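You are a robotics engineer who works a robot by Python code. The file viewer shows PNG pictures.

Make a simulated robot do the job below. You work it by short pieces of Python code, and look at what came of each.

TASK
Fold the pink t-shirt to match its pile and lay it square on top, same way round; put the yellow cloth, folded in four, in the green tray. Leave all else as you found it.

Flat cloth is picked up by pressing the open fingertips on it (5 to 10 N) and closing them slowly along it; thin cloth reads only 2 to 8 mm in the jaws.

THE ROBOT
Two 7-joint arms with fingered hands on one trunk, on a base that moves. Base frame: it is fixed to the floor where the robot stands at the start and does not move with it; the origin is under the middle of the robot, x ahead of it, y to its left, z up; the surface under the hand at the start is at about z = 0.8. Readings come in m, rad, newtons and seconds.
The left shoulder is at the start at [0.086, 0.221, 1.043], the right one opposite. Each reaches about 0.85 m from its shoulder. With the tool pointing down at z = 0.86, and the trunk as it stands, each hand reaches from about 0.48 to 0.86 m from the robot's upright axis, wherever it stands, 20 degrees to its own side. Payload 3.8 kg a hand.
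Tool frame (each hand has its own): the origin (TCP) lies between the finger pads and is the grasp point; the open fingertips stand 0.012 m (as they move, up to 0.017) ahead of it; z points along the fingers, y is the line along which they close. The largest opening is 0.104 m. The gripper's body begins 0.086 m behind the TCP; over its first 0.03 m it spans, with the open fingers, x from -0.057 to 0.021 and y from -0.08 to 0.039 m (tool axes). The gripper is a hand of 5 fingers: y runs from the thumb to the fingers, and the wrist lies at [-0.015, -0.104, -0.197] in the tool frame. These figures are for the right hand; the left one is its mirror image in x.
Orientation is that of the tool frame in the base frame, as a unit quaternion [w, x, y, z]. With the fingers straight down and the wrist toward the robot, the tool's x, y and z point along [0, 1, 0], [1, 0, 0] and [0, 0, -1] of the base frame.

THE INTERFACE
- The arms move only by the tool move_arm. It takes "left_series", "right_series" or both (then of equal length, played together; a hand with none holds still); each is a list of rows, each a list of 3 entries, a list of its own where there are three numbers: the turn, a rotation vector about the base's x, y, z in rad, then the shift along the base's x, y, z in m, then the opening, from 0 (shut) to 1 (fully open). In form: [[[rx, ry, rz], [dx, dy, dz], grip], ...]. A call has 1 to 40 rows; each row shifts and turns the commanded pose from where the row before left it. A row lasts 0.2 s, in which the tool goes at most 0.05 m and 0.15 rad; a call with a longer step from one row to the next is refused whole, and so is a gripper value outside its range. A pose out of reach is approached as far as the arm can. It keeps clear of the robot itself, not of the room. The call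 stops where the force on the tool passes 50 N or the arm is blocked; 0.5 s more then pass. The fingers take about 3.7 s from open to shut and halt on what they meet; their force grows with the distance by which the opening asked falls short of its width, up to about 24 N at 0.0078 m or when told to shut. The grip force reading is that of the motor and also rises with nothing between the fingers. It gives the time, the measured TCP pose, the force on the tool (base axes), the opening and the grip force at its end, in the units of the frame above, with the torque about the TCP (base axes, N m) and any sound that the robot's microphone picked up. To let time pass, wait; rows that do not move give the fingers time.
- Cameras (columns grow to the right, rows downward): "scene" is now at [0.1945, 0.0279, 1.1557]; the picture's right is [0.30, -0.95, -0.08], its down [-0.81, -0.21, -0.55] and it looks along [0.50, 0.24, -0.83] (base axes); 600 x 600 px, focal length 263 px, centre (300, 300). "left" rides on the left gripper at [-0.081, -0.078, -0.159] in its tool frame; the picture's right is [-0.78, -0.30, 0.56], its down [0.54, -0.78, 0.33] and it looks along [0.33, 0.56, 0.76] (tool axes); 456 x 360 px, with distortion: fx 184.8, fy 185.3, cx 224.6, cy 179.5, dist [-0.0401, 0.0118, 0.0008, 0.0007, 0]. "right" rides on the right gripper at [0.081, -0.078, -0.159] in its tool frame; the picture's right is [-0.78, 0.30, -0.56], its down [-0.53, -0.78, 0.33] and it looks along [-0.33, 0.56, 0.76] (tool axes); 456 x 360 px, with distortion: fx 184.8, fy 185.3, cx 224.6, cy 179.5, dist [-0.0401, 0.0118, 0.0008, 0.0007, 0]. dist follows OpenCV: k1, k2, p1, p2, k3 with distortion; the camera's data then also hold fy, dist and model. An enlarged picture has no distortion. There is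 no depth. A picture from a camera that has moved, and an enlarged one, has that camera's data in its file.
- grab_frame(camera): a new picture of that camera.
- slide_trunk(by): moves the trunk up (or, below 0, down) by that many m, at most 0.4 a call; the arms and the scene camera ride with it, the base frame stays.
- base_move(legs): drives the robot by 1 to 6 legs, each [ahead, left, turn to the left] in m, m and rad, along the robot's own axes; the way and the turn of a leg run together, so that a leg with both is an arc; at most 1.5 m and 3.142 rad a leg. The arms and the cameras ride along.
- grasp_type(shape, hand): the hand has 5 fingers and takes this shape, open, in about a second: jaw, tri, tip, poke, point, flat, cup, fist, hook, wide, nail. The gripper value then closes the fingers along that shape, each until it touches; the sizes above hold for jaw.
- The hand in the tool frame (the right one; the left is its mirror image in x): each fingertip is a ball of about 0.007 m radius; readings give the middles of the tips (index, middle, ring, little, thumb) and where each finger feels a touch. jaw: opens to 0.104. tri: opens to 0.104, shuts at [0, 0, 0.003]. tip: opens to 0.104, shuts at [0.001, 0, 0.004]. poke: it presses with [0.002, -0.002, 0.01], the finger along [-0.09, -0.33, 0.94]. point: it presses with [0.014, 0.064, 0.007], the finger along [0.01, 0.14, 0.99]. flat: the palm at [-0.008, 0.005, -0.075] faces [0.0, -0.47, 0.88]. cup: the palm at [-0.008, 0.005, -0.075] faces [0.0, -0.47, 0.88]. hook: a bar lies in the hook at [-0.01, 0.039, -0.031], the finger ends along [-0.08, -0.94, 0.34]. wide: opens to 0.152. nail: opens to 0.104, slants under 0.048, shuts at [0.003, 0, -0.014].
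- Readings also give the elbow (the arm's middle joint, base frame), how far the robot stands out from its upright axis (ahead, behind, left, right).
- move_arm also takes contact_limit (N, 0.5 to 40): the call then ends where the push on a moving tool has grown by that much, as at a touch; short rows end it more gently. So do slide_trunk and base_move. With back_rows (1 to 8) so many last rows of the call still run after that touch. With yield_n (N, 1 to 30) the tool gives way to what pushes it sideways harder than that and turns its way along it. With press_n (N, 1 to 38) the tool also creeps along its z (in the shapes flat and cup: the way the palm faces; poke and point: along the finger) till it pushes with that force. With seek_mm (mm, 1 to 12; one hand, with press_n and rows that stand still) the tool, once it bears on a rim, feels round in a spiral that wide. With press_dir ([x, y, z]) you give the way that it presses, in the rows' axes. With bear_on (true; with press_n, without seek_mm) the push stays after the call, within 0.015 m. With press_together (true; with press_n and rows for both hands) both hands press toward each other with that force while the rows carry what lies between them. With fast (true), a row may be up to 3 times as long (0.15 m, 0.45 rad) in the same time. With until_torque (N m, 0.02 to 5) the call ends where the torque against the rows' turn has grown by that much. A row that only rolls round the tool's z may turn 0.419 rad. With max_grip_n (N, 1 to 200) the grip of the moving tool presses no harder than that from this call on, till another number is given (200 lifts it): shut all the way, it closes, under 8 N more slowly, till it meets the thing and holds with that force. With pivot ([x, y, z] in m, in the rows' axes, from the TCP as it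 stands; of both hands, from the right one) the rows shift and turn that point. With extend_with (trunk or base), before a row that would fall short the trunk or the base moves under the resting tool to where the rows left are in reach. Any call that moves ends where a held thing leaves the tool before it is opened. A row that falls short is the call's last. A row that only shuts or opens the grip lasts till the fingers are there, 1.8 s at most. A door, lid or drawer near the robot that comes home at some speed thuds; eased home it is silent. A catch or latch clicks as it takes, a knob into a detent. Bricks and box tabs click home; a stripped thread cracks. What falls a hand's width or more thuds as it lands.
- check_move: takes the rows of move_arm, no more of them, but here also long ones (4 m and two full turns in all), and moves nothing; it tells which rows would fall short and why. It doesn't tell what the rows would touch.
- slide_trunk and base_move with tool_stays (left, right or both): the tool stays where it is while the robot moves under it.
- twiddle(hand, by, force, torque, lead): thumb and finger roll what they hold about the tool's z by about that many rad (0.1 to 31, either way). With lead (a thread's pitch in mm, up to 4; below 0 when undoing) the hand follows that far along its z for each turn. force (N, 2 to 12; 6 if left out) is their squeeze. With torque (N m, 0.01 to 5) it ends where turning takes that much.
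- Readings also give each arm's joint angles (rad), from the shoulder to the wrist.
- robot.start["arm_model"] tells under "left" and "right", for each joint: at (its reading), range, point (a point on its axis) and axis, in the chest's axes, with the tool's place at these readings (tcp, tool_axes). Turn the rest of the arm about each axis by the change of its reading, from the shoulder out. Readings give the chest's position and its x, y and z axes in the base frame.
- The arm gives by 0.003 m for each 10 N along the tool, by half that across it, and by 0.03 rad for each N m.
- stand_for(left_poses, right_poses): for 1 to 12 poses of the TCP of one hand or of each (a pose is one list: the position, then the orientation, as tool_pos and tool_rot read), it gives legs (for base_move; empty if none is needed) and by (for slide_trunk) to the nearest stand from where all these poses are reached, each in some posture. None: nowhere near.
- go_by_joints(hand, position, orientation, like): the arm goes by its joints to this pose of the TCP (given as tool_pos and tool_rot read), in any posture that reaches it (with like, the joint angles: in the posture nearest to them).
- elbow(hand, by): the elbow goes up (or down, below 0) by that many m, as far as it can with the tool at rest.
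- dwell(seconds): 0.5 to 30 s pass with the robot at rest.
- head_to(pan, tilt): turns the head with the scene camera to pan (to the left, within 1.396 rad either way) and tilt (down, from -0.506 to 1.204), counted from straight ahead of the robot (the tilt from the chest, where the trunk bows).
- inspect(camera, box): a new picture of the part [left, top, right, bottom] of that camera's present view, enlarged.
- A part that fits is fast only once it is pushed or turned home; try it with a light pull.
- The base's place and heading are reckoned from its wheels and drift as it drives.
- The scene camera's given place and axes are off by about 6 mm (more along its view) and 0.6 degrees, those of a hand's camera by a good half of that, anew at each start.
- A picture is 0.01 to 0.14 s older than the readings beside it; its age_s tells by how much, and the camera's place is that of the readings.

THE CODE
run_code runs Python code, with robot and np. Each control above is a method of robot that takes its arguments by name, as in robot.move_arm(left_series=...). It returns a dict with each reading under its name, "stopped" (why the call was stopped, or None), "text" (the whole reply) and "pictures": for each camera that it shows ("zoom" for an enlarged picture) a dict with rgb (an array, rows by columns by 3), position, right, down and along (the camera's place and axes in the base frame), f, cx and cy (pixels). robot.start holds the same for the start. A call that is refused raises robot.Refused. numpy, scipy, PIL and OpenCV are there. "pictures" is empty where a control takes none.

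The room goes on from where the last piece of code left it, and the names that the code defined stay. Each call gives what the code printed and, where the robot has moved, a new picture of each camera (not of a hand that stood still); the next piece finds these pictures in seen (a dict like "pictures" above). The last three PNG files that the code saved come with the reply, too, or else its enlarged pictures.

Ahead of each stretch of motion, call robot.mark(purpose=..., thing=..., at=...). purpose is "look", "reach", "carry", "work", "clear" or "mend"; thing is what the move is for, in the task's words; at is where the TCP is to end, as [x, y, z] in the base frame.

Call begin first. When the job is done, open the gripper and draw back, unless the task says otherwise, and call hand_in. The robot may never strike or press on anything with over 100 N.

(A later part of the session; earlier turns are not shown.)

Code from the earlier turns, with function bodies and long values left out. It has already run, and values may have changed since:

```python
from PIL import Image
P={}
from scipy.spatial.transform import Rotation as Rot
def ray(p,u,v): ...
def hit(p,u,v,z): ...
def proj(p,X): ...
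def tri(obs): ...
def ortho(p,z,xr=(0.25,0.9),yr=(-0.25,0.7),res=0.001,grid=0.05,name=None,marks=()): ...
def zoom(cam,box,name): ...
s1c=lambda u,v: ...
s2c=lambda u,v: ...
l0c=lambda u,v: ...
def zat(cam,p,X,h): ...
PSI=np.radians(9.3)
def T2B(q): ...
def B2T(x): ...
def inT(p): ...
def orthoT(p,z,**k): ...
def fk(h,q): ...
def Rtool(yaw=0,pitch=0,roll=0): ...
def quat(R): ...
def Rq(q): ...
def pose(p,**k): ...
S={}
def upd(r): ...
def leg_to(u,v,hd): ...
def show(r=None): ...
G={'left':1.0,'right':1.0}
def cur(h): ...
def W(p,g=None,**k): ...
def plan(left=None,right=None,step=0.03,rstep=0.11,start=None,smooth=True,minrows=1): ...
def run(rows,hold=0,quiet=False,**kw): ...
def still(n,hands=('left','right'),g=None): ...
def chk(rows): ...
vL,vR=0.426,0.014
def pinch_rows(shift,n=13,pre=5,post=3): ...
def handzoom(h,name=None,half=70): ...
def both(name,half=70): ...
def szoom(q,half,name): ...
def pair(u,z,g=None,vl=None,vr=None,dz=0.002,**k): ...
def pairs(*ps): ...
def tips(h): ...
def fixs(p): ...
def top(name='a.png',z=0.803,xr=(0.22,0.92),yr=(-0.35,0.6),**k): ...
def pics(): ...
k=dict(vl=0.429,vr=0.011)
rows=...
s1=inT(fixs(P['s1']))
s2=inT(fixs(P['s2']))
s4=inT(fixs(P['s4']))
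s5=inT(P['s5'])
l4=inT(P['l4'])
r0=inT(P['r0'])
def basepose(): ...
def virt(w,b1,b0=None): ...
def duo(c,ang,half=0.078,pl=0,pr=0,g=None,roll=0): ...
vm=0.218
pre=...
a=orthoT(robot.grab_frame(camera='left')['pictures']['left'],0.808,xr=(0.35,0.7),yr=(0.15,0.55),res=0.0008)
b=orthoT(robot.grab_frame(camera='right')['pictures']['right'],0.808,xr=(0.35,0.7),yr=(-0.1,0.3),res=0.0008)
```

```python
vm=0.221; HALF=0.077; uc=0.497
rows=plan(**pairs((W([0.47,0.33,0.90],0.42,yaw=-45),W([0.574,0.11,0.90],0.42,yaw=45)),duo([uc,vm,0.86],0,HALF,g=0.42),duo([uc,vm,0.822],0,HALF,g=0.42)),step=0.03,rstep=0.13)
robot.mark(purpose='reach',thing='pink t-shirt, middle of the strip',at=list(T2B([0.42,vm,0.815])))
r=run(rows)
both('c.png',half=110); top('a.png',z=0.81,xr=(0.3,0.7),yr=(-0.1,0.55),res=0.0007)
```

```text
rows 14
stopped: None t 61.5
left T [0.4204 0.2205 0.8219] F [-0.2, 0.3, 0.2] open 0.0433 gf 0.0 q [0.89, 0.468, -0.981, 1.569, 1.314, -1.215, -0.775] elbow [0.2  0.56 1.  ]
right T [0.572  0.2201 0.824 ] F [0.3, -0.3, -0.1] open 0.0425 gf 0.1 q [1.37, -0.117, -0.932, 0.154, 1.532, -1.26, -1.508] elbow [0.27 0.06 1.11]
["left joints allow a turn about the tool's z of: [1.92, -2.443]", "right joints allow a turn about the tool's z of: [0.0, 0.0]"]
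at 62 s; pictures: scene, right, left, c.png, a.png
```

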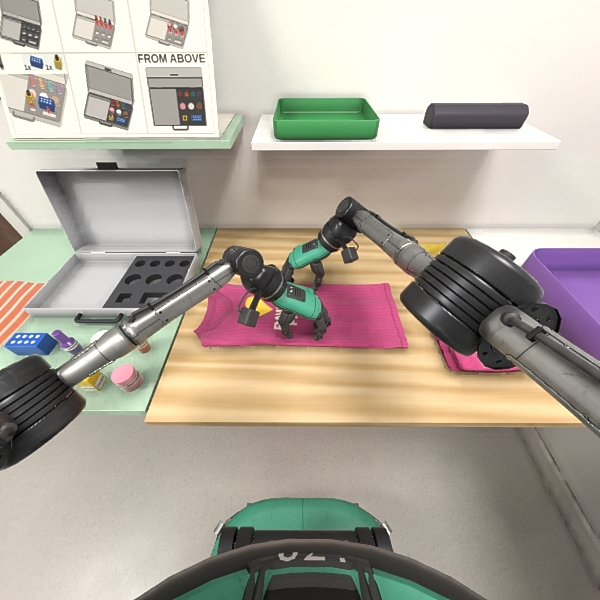

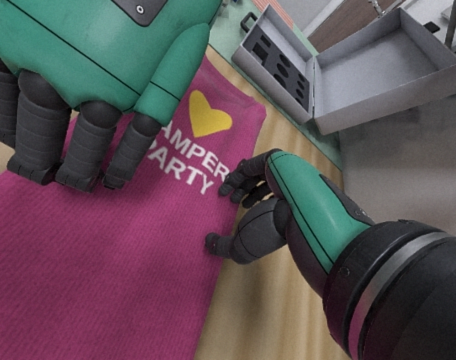

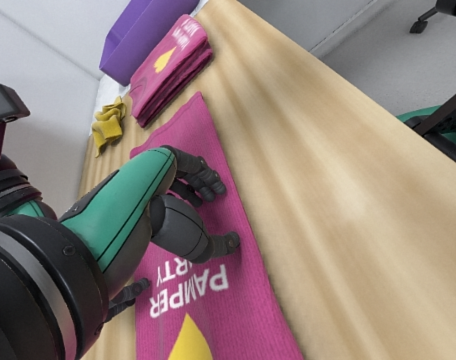

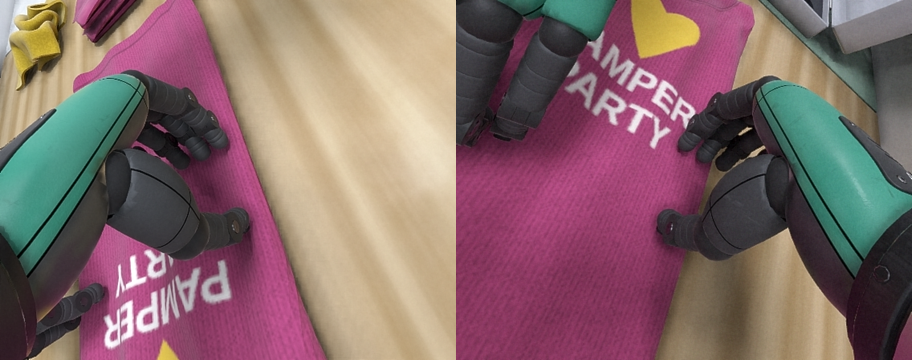

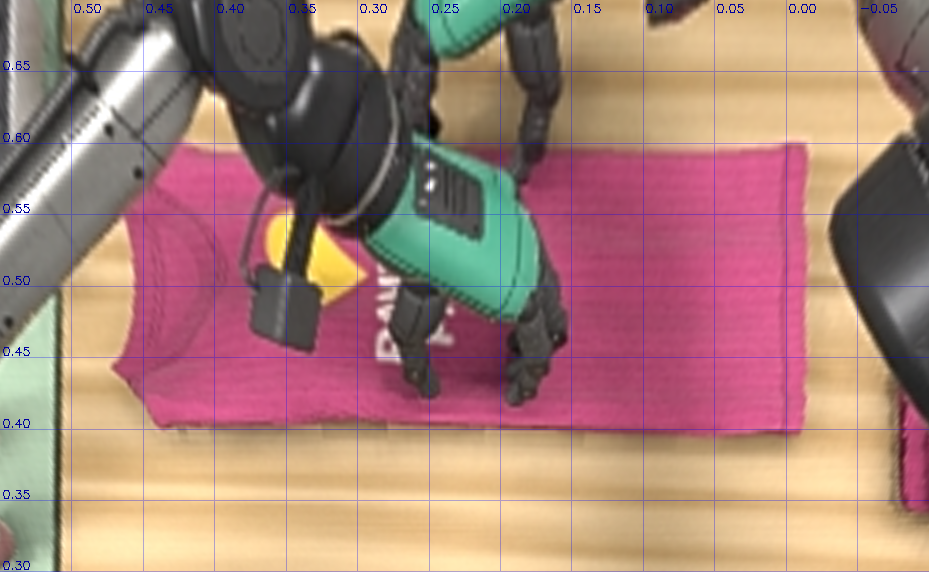

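```python
r=robot.base_move(legs=[[0.025,0,0]],tool_stays='both'); show(r); print(basepose())
robot.mark(purpose='work',thing='pink t-shirt: pinch both edges at the middle',at=list(T2B([0.42,vm,0.813])))
r=run(pinch_rows({'left':[0,0,0],'right':[0,0,0]},n=12,pre=9),press_n=8)
both('c.png'); szoom([0.5,0.22,0.82],140,'b.png')
```

```text
stopped: None t 62.0
left T [0.4205 0.2206 0.8222] F [-0.1, 0.3, 0.2] open 0.0433 gf 0.1 q [0.89, 0.468, -0.981, 1.569, 1.314, -1.215, -0.773] elbow [0.2  0.56 1.  ]
right T [0.5721 0.2202 0.824 ] F [0.3, -0.1, 0.1] open 0.0425 gf 0.0 q [1.368, -0.117, -0.93, 0.155, 1.531, -1.26, -1.506] elbow [0.27 0.06 1.11]
(np.float64(-0.042059704126511645), np.float64(0.22272456373016042), np.float64(-0.1899710574199109))
rows 24
stopped: None t 62.9
left T [0.4203 0.2206 0.816 ] F [0.1, 0.4, 1.3] open 0.0433 gf 0.0 q [0.881, 0.466, -0.983, 1.56, 1.311, -1.204, -0.784] elbow [0.2  0.56 0.99]
right T [0.5714 0.2206 0.8189] F [0.0, -0.2, 0.5] open 0.0425 gf 0.1 q [1.354, -0.108, -0.93, 0.175, 1.527, -1.251, -1.503] elbow [0.27 0.06 1.1 ]
['right hand out of reach, approached as far as the arm can: row 2 (row 2: the arm is stretched; short by 0.0 m and 0.0 rad)', "left joints allow a turn about the tool's z of: [2.094, -2.443]", "right joints allow a turn about the tool's z of: [0.0, 0.0]"]
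at 63 s; pictures: scene, right, left, c.png, b.png
```

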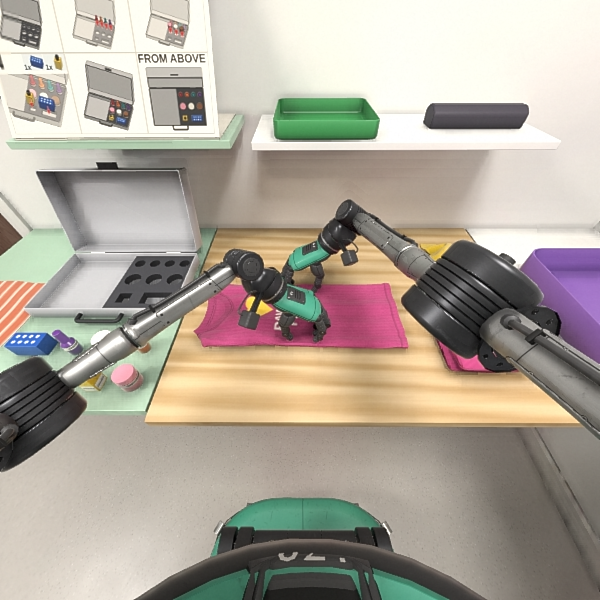

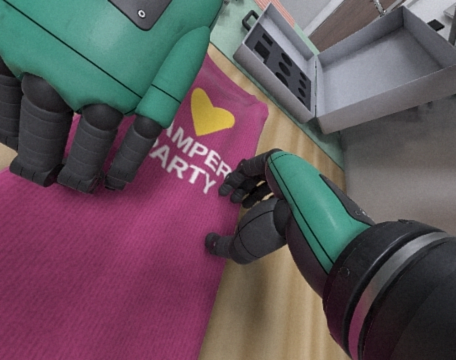

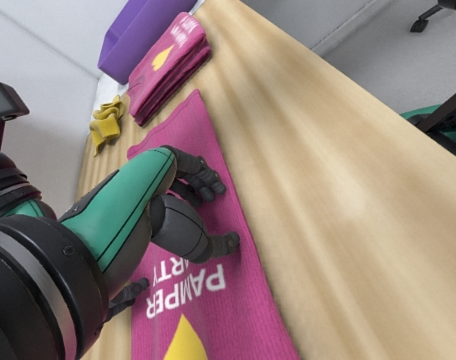

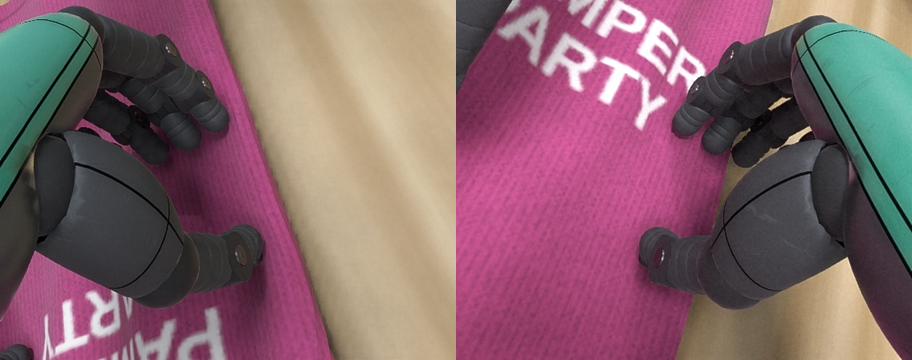

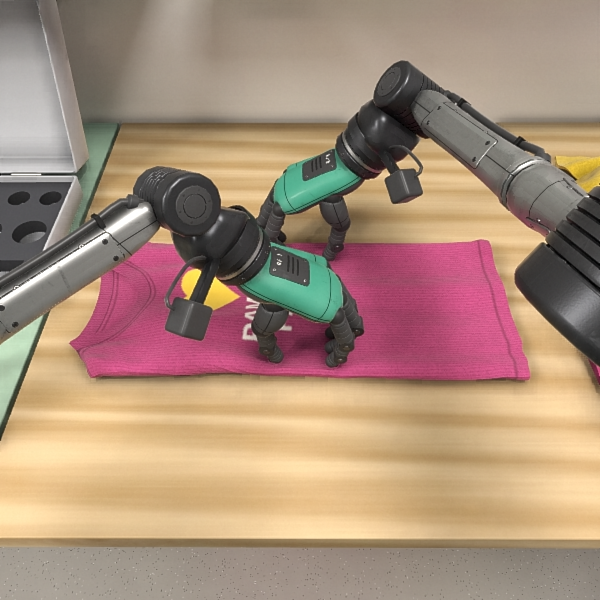

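```python
G['left']=G['right']=0.42
robot.mark(purpose='mend',thing='pink t-shirt: stand nearer so the right arm can press',at=list(T2B([0.42,vm,0.82])))
r=run(plan(**pairs(duo([uc-0.012,vm,0.832],0,HALF),duo([uc-0.035,vm,0.836],0,HALF)),step=0.02))
r=robot.base_move(legs=[[0.035,0,0]]); show(r); print(basepose())
r=run(plan(**pairs(duo([uc,vm,0.820],0,HALF)),step=0.01))
```

```text
rows 3
stopped: None t 64.0
left T [0.3855 0.2215 0.8354] F [-0.2, 0.1, 0.4] open 0.0433 gf 0.1 q [0.846, 0.538, -0.977, 1.745, 1.285, -1.222, -0.667] elbow [0.19 0.58 1.  ]
right T [0.5404 0.2212 0.8377] F [0.1, -0.2, -0.3] open 0.0425 gf 0.1 q [1.176, 0.185, -0.979, 0.859, 1.47, -1.272, -1.14] elbow [ 0.26 -0.03  1.05]
["left joints allow a turn about the tool's z of: [2.618, -2.443]", "right joints allow a turn about the tool's z of: [1.92, -0.175]"]
stopped: None t 65.7
left T [0.4189 0.221  0.8363] F [-0.4, 0.5, 0.2] open 0.0433 gf 0.1 q [0.846, 0.538, -0.977, 1.745, 1.285, -1.223, -0.668] elbow [0.22 0.57 1.  ]
right T [0.5739 0.2206 0.8387] F [-0.1, 0.0, 0.3] open 0.0425 gf 0.0 q [1.176, 0.185, -0.979, 0.859, 1.471, -1.272, -1.141] elbow [ 0.29 -0.03  1.05]
(np.float64(-0.006079756765474811), np.float64(0.22524317205560895), np.float64(-0.36185839595915803))
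rows 2
stopped: None t 67.3
left T [0.4203 0.2208 0.8197] F [-0.3, 0.3, 0.5] open 0.0433 gf 0.0 q [0.827, 0.531, -0.988, 1.716, 1.274, -1.197, -0.696] elbow [0.22 0.57 0.99]
right T [0.5755 0.2207 0.8212] F [-0.1, -0.2, 0.0] open 0.0425 gf 0.1 q [1.164, 0.161, -0.977, 0.803, 1.466, -1.251, -1.183] elbow [ 0.29 -0.02  1.05]
["left joints allow a turn about the tool's z of: [2.618, -2.443]", "right joints allow a turn about the tool's z of: [1.92, -0.175]"]
at 67 s; pictures: scene, right, left
```

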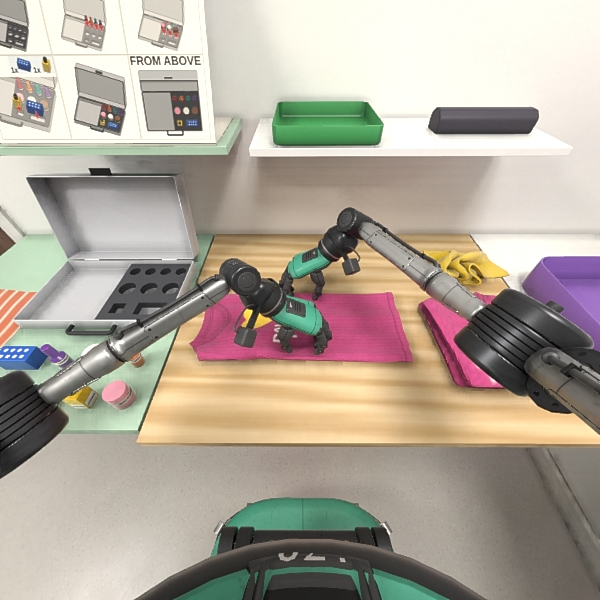

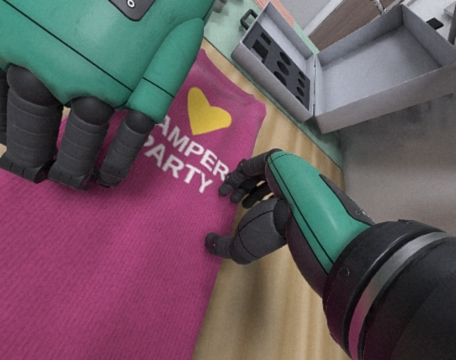

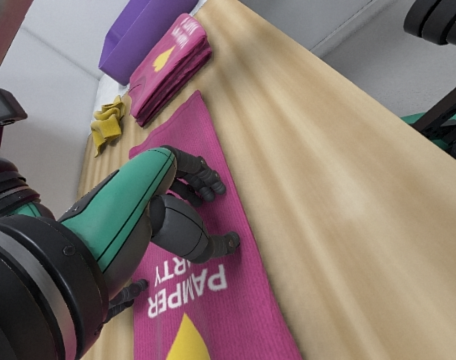

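```python
robot.mark(purpose='work',thing='pink t-shirt: pinch both edges at the middle',at=list(T2B([0.42,vm,0.813])))
r=run(pinch_rows({'left':[0,0,0],'right':[0,0,0]},n=12,pre=7),press_n=8)
both('c.png'); szoom([0.5,0.22,0.82],140,'b.png')
```

```text
rows 22
stopped: None t 72.9
left T [0.4206 0.2199 0.8146] F [1.9, -0.9, 8.2] open 0.0074 gf 24.4 q [0.819, 0.527, -0.99, 1.705, 1.272, -1.18, -0.712] elbow [0.22 0.57 0.99]
right T [0.5738 0.2233 0.8147] F [-1.5, 0.3, 9.2] open 0.0137 gf 23.7 q [1.155, 0.147, -0.972, 0.78, 1.466, -1.243, -1.208] elbow [ 0.29 -0.02  1.05]
["left joints allow a turn about the tool's z of: [2.618, -2.443]", "right joints allow a turn about the tool's z of: [1.92, -0.175]"]
at 73 s; pictures: scene, right, left, c.png, b.png
```

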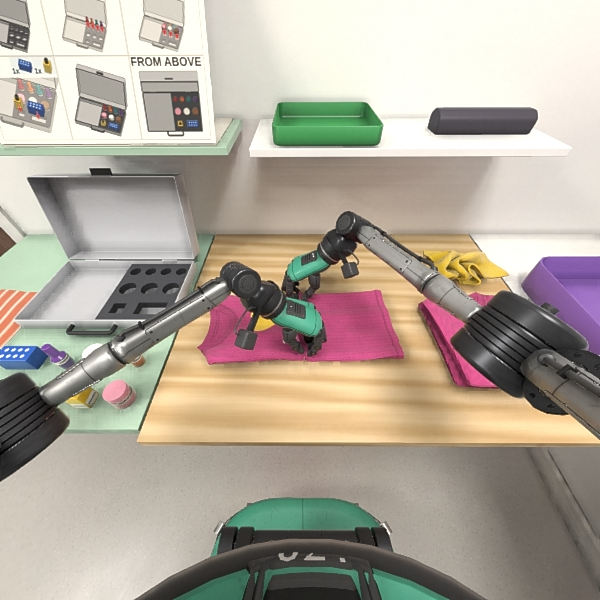

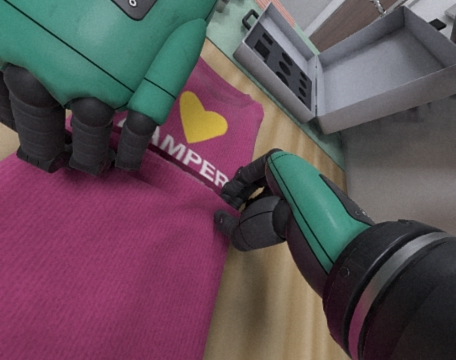

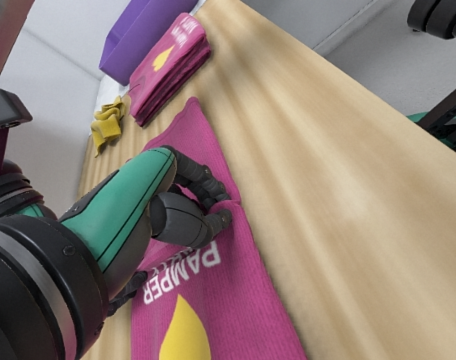

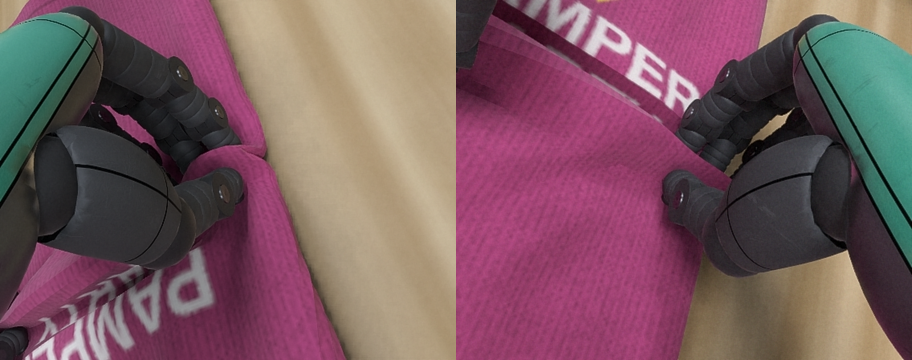

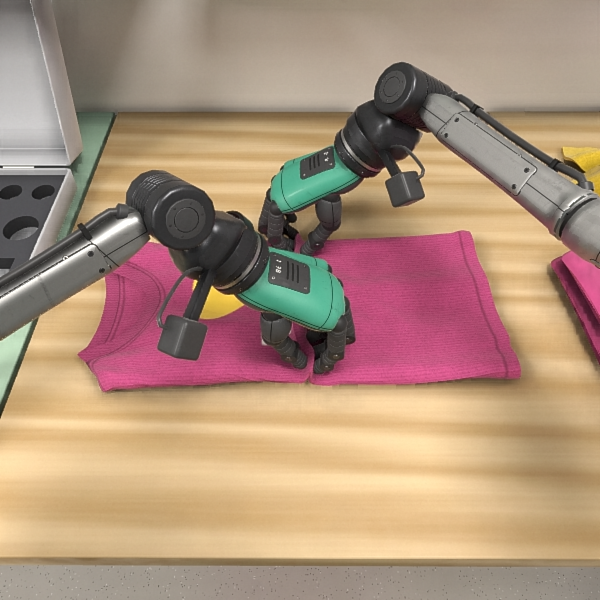

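```python
rows=plan(**pairs(duo([uc,vm+0.005,0.86],0,HALF),duo([uc-0.008,vm+0.03,0.96],0,HALF,pl=-5,pr=5),duo([uc-0.02,vm+0.03,1.075],0,HALF,pl=-15,pr=10)),step=0.02)
chk(rows)
robot.mark(purpose='work',thing='pink t-shirt: fold in half',at=list(T2B([0.40,vm+0.03,1.075])))
r=run(rows)
both('c.png',half=130); szoom([0.48,0.25,0.92],150,'b.png')
```

```text
every row is in reach
left fingertips at the last pose, as now bent (base frame): [[0.348, 0.302, 1.063], [0.365, 0.305, 1.063], [0.382, 0.311, 1.067], [0.397, 0.308, 1.079], [0.351, 0.318, 1.07]]
right fingertips at the last pose, as now bent (base frame): [[0.5, 0.349, 1.071], [0.516, 0.351, 1.072], [0.533, 0.349, 1.074], [0.549, 0.352, 1.086], [0.508, 0.33, 1.071]]
rows 14
stopped: None t 76.3
left T [0.3994 0.2523 1.0703] F [0.1, 0.5, -0.4] open 0.0066 gf 24.4 q [1.395, 0.471, -0.925, 1.827, 1.562, -1.766, -0.281] elbow [0.3  0.56 1.12]
right T [0.5554 0.2489 1.0725] F [0.2, -0.2, -0.3] open 0.007 gf 24.0 q [1.398, 0.234, -0.799, 1.126, 1.588, -1.497, -0.81] elbow [ 0.31 -0.04  1.12]
["left joints allow a turn about the tool's z of: [2.269, -3.665]", "right joints allow a turn about the tool's z of: [1.745, -0.524]"]
at 77 s; pictures: scene, right, left, c.png, b.png
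```

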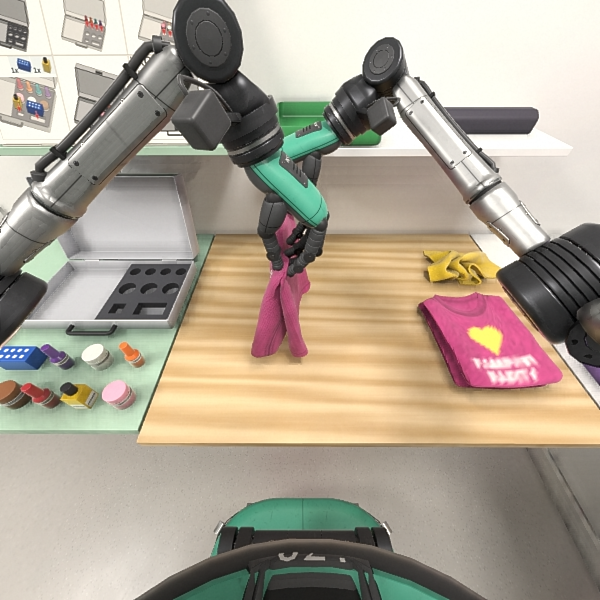

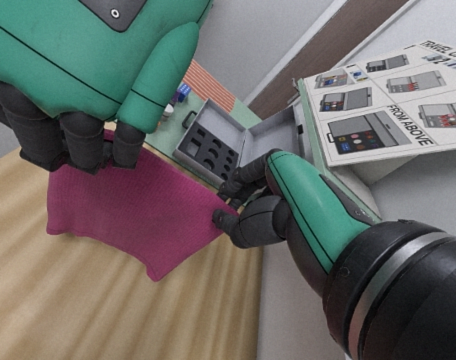

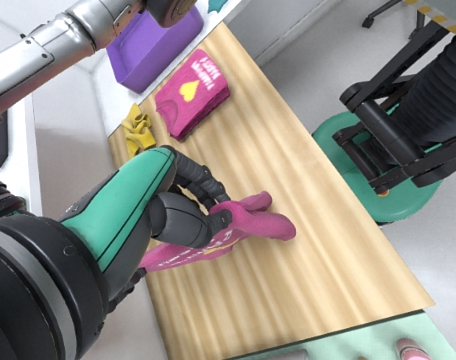

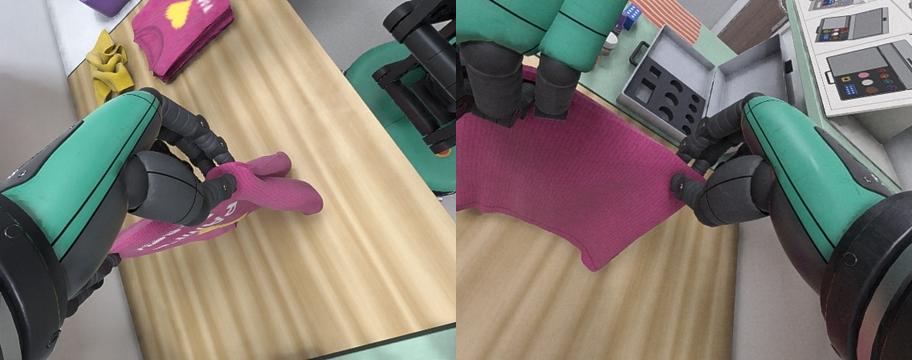

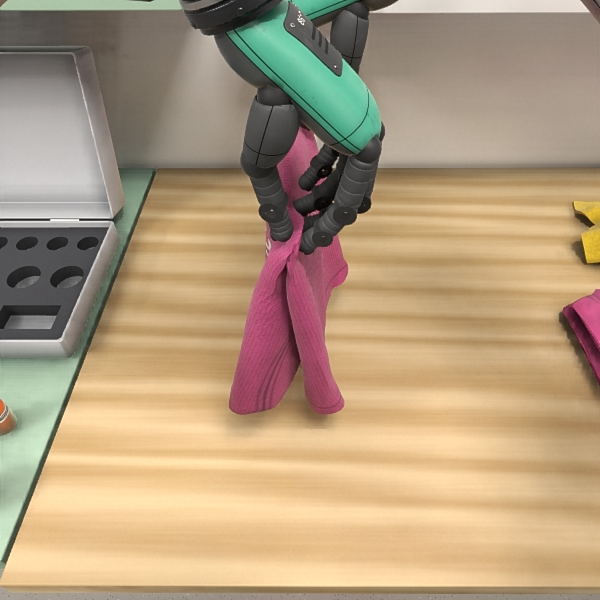

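```python
rows=plan(**pairs(duo([0.49,0.225,1.108],-58,HALF,pl=-42,pr=27)),step=0.02,rstep=0.08)
chk(rows)
robot.mark(purpose='carry',thing='pink t-shirt to its pile',at=list(T2B([0.6,-0.09,1.09])))
r=run(rows)
if not r['stopped'] and 'out of reach' not in r['text']:
    leg=leg_to(-0.04,0.12,-28);print(leg)
    r=robot.base_move(legs=[leg]); show(r); print(basepose())
top('a.png',z=0.83,xr=(0.22,0.8),yr=(-0.45,0.2),res=0.0008)
```

```text
every row is in reach
left fingertips at the last pose, as now bent (base frame): [[0.389, 0.36, 1.097], [0.4, 0.348, 1.097], [0.412, 0.336, 1.102], [0.415, 0.318, 1.111], [0.399, 0.364, 1.11]]
right fingertips at the last pose, as now bent (base frame): [[0.504, 0.259, 1.112], [0.515, 0.243, 1.112], [0.52, 0.227, 1.113], [0.528, 0.212, 1.125], [0.494, 0.243, 1.107]]
rows 14
stopped: None t 81.5
left T [0.4507 0.2905 1.1074] F [0.4, 0.2, -0.6] open 0.0062 gf 23.8 q [1.937, 0.459, -1.447, 1.707, 1.749, -1.796, -1.306] elbow [0.3  0.55 1.25]
right T [0.5304 0.1593 1.1101] F [0.0, 0.3, -0.4] open 0.0062 gf 24.5 q [1.047, 0.744, -0.668, 2.098, 0.848, -1.143, 0.468] elbow [ 0.23 -0.18  1.06]
["left joints allow a turn about the tool's z of: [1.396, -2.618]", "right joints allow a turn about the tool's z of: [1.222, -3.316]"]
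[-0.007181557162210987, -0.1113225648140251, -0.48237657012293966]
stopped: None t 84.0
left T [ 0.3905 -0.0435  1.1076] F [0.7, -0.2, -0.6] open 0.0059 gf 24.2 q [1.937, 0.459, -1.445, 1.707, 1.749, -1.796, -1.304] elbow [0.38 0.26 1.25]
right T [ 0.3986 -0.1972  1.1103] F [-0.2, 1.2, -0.9] open 0.0055 gf 23.6 q [1.049, 0.744, -0.668, 2.094, 0.85, -1.141, 0.464] elbow [-0.03 -0.35  1.06]
(np.float64(-0.045479307821327954), np.float64(0.11830465992551982), np.float64(-28.78056503444799))
at 84 s; pictures: scene, right, left, a.png
```

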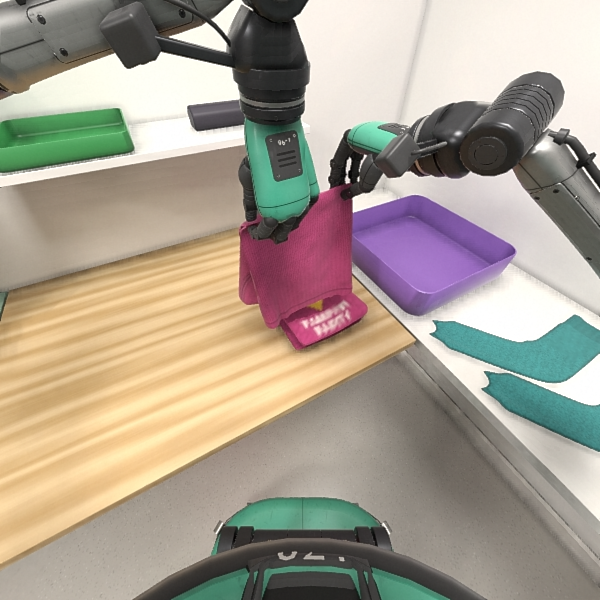

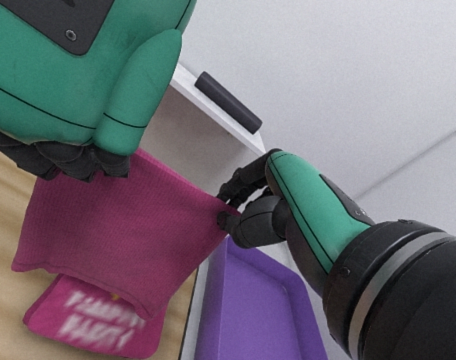

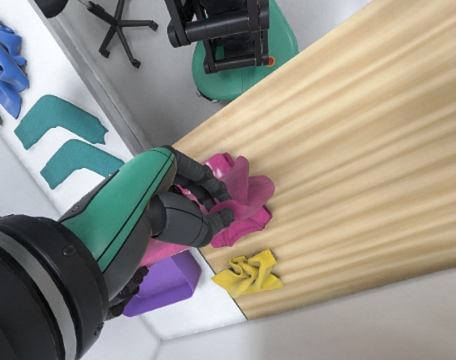

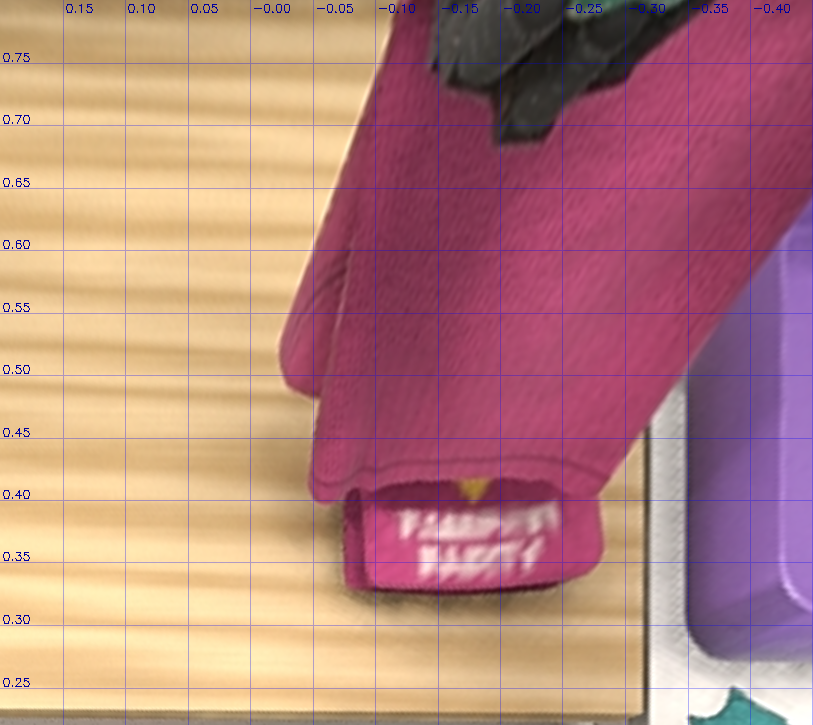

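```python
Q=pics()
print('hem L',tri([(Q['scene'],273,329),(Q['right'],14,270),(Q['left'],243,157)]))
print('hem R',tri([(Q['scene'],350,292),(Q['right'],150,318)]))
print('shoulder L',tri([(Q['scene'],244,302),(Q['left'],273,188)]))
a=orthoT(robot.grab_frame(camera='left')['pictures']['left'],0.83,xr=(0.25,0.8),yr=(-0.35,0.05),res=0.0008)
b=orthoT(robot.grab_frame(camera='right')['pictures']['right'],0.83,xr=(0.25,0.8),yr=(-0.35,0.05),res=0.0008)
Image.fromarray(np.hstack([a,b])).save('c.png')
szoom([0.40,-0.12,0.9],90,'b.png')
```

```text
hem L (array([ 0.3696, -0.0442,  0.878 ]), [[-0.1, 0.5], [-4.6, 1.1], [-0.5, 2.1]])
hem R (array([ 0.3776, -0.2371,  0.8824]), [[-0.3, -0.1], [0.1, 0.4]])
shoulder L (array([ 0.4558, -0.0183,  0.8902]), [[0.4, -0.2], [0.4, -0.2]])
at 86 s; pictures: c.png, b.png
```

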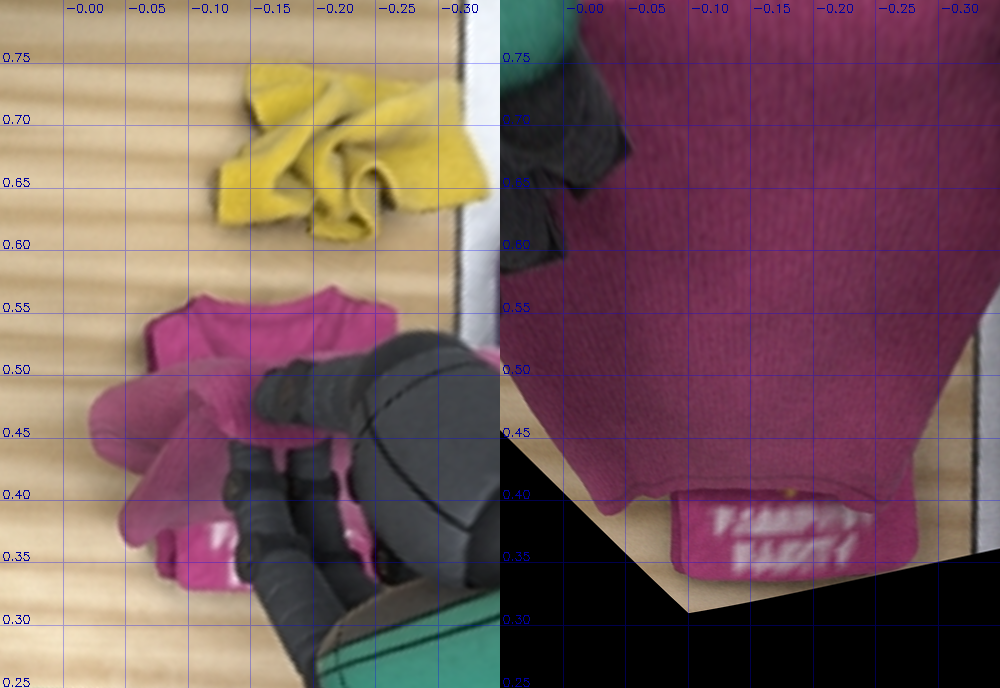

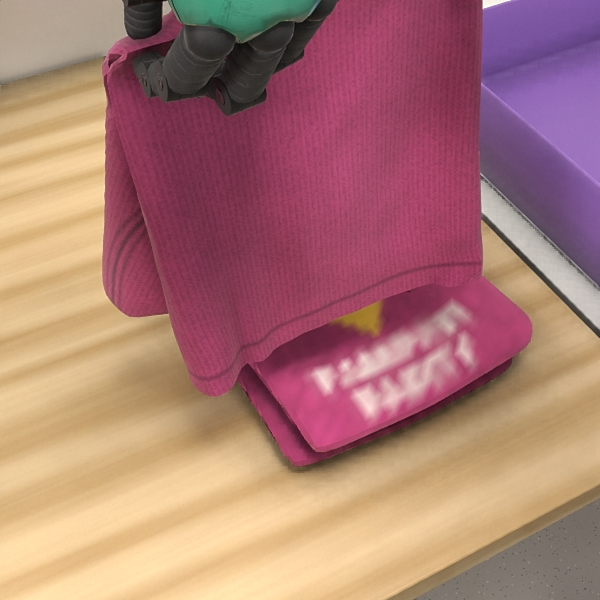

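```python
ANG=-86.2
def vline(u): return -0.183+(u-0.335)*np.tan(np.radians(3.8))
wp=[duo([0.55,-0.150,1.10],ANG,HALF,pl=-46,pr=31),duo([0.61,vline(0.61)+0.006,1.078],ANG,HALF,pl=-48,pr=33),duo([0.604,vline(0.604)+0.006,1.052],ANG,HALF,pl=-48,pr=33),duo([0.56,vline(0.56)+0.005,1.028],ANG,HALF,pl=-47,pr=33)]
rest=[duo([0.50,vline(0.5)+0.003,0.984],ANG,HALF,pl=-46,pr=33),duo([0.43,vline(0.43),0.922],ANG,HALF,pl=-45,pr=33),duo([0.35,vline(0.35),0.856],ANG,HALF,pl=-42,pr=33),duo([0.31,vline(0.31),0.92],ANG,HALF,pl=-35,pr=25)]
chk(plan(**pairs(*(wp+rest)),step=0.03))
```

```text
every row is in reach
left fingertips at the last pose, as now bent (base frame): [[0.309, -0.051, 0.91], [0.313, -0.069, 0.911], [0.32, -0.086, 0.916], [0.316, -0.102, 0.926], [0.322, -0.053, 0.922]]
right fingertips at the last pose, as now bent (base frame): [[0.365, -0.197, 0.923], [0.371, -0.215, 0.924], [0.365, -0.233, 0.925], [0.365, -0.249, 0.936], [0.35, -0.211, 0.92]]
at 86 s; pictures: scene
```

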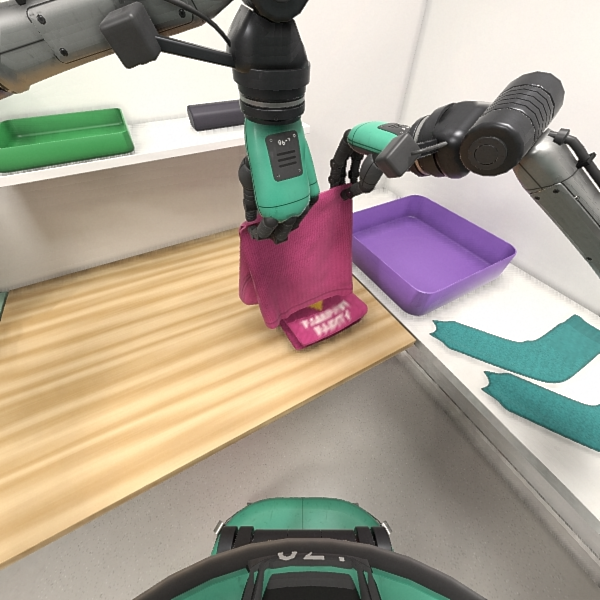

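```python
robot.mark(purpose='carry',thing='pink t-shirt onto its pile',at=list(T2B([0.35,-0.105,0.856])))
r=run(plan(**pairs(*wp),step=0.014))
szoom([0.53,-0.16,0.9],80,'b.png'); both('c.png',half=140)
```

```text
rows 22
stopped: None t 90.5
left T [ 0.5542 -0.0869  1.0279] F [0.3, -0.3, -0.4] open 0.0059 gf 23.9 q [1.808, 0.286, -1.595, 1.107, 1.503, -1.607, -1.756] elbow [0.37 0.2  1.21]
right T [ 0.5655 -0.2409  1.0303] F [0.1, 0.4, -0.6] open 0.0055 gf 24.2 q [1.117, 0.391, -0.808, 1.367, 0.784, -0.684, 0.138] elbow [ 0.06 -0.29  1.05]
["left joints allow a turn about the tool's z of: [1.396, -4.189]", "right joints allow a turn about the tool's z of: [1.396, -1.222]"]
at 92 s; pictures: scene, right, left, b.png, c.png
```

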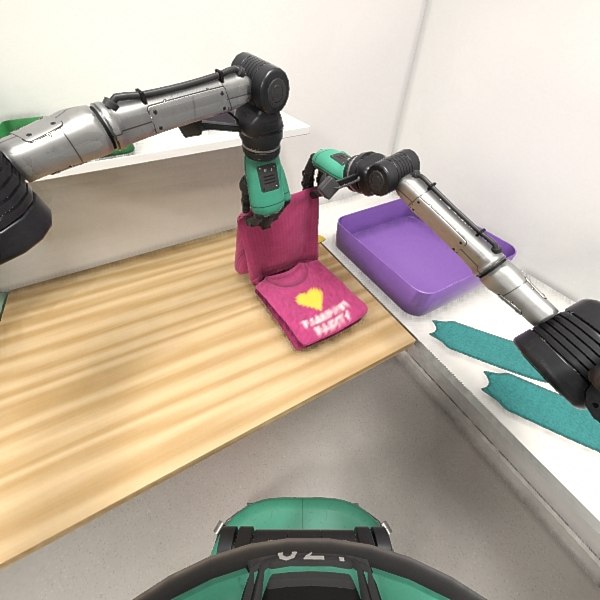

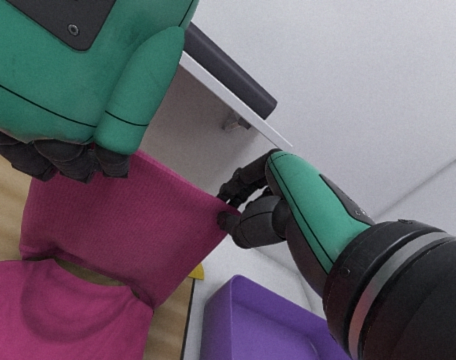

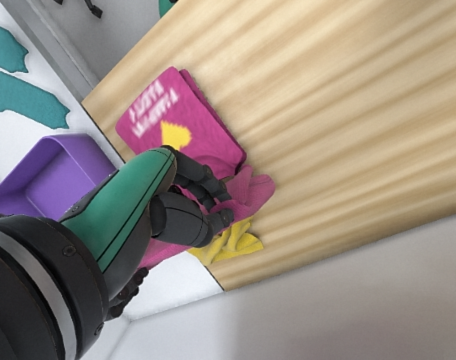

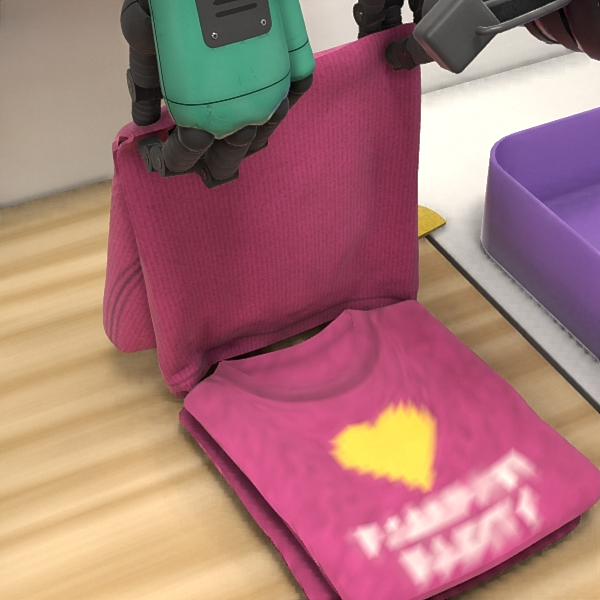

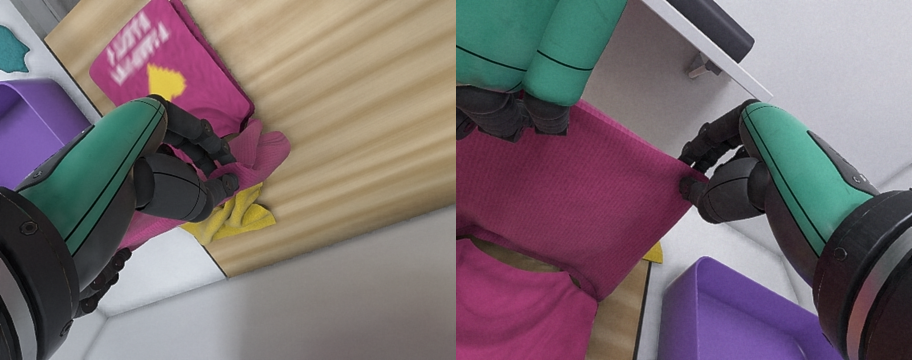

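```python
rest=[duo([0.50,vline(0.5)+0.004,0.992],ANG,HALF,pl=-46,pr=33),duo([0.43,vline(0.43)+0.002,0.930],ANG,HALF,pl=-45,pr=33),duo([0.362,vline(0.362)+0.001,0.868],ANG,HALF,pl=-43,pr=33)]
r=run(plan(**pairs(*rest),step=0.014))
szoom([0.46,-0.17,0.85],80,'b.png'); both('c.png',half=140); top('a.png',z=0.84,xr=(0.25,0.7),yr=(-0.38,0.05),res=0.0007)
```

```text
rows 19
stopped: None t 95.8
left T [ 0.3573 -0.1031  0.8683] F [0.6, -0.2, 0.2] open 0.0059 gf 24.1 q [1.578, 0.255, -1.724, 1.614, 1.367, -1.431, -1.176] elbow [0.37 0.19 1.14]
right T [ 0.3673 -0.256   0.87  ] F [0.8, 0.4, 0.2] open 0.0055 gf 24.2 q [0.393, 0.899, -0.646, 1.937, 0.602, -0.368, 0.298] elbow [-0.15 -0.32  1.  ]
["left joints allow a turn about the tool's z of: [1.571, -3.665]", "right joints allow a turn about the tool's z of: [1.571, -0.175]"]
at 97 s; pictures: scene, right, left, b.png, c.png, a.png
```

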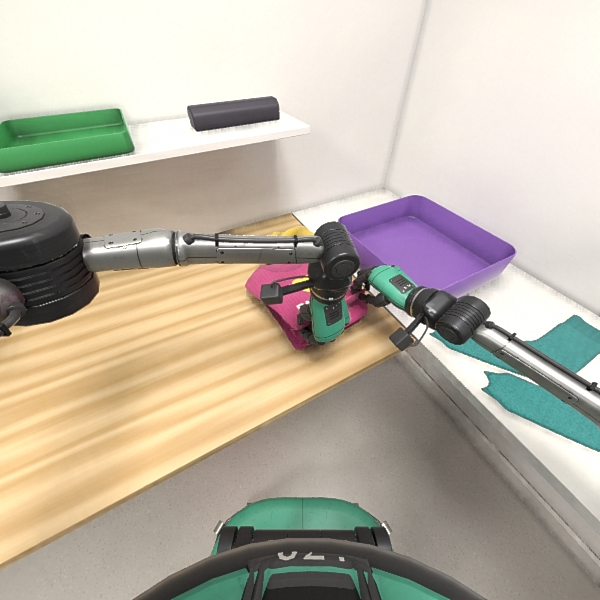

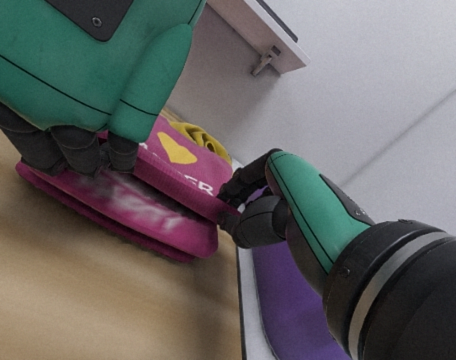

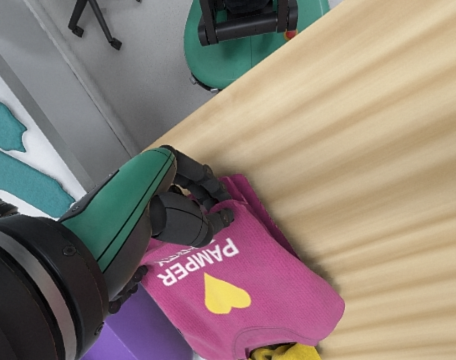

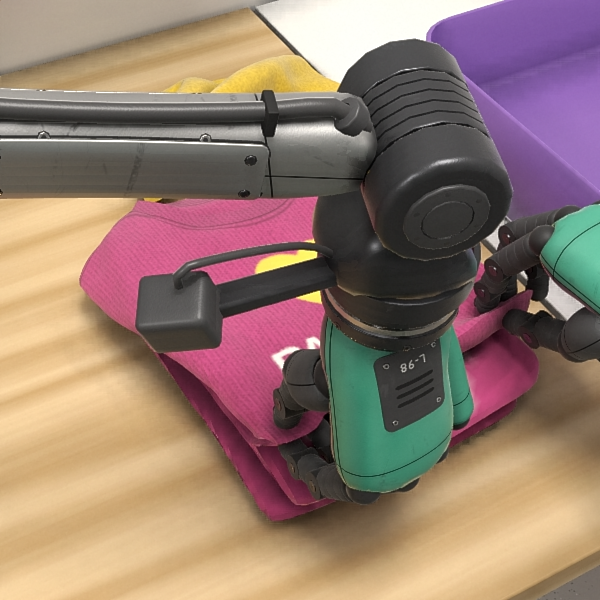

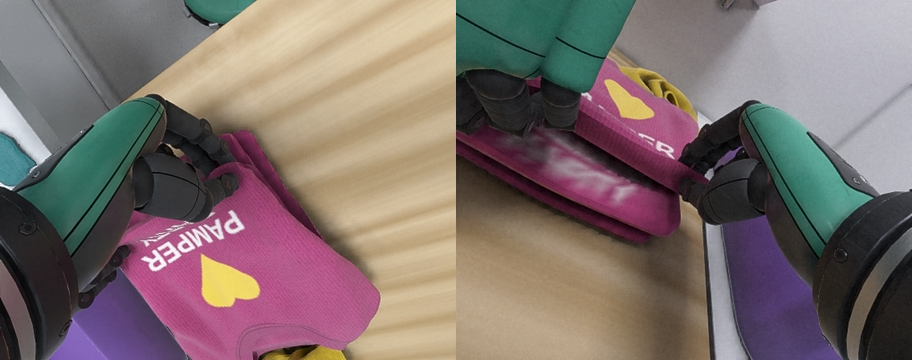

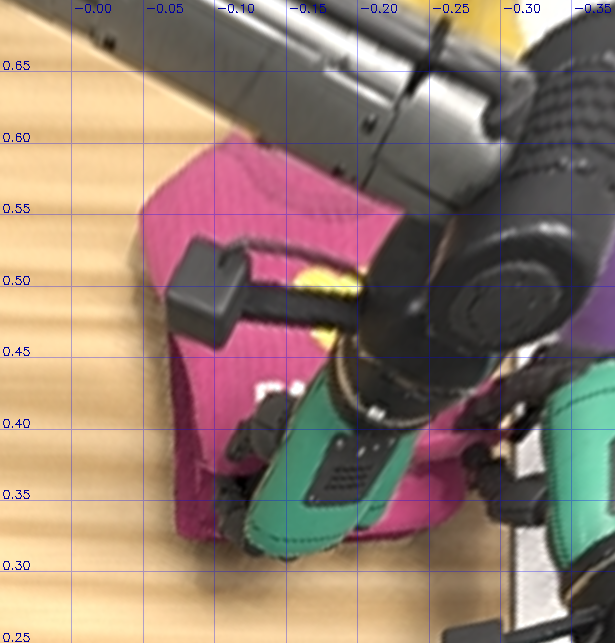

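```python
a=orthoT(robot.grab_frame(camera='left')['pictures']['left'],0.84,xr=(0.28,0.68),yr=(-0.35,0.02),res=0.0006)
b=orthoT(robot.grab_frame(camera='right')['pictures']['right'],0.84,xr=(0.28,0.68),yr=(-0.35,0.02),res=0.0006)
Image.fromarray(np.hstack([a,b])).save('c.png')
Image.fromarray(robot.inspect(camera='left',box=[130,160,380,360])['pictures']['zoom']['rgb']).resize((912,720),Image.BICUBIC).save('a.png')
Image.fromarray(robot.inspect(camera='right',box=[10,100,270,290])['pictures']['zoom']['rgb']).resize((912,720),Image.BICUBIC).save('b.png')
```

```text
at 97 s; pictures: c.png, a.png, b.png
```

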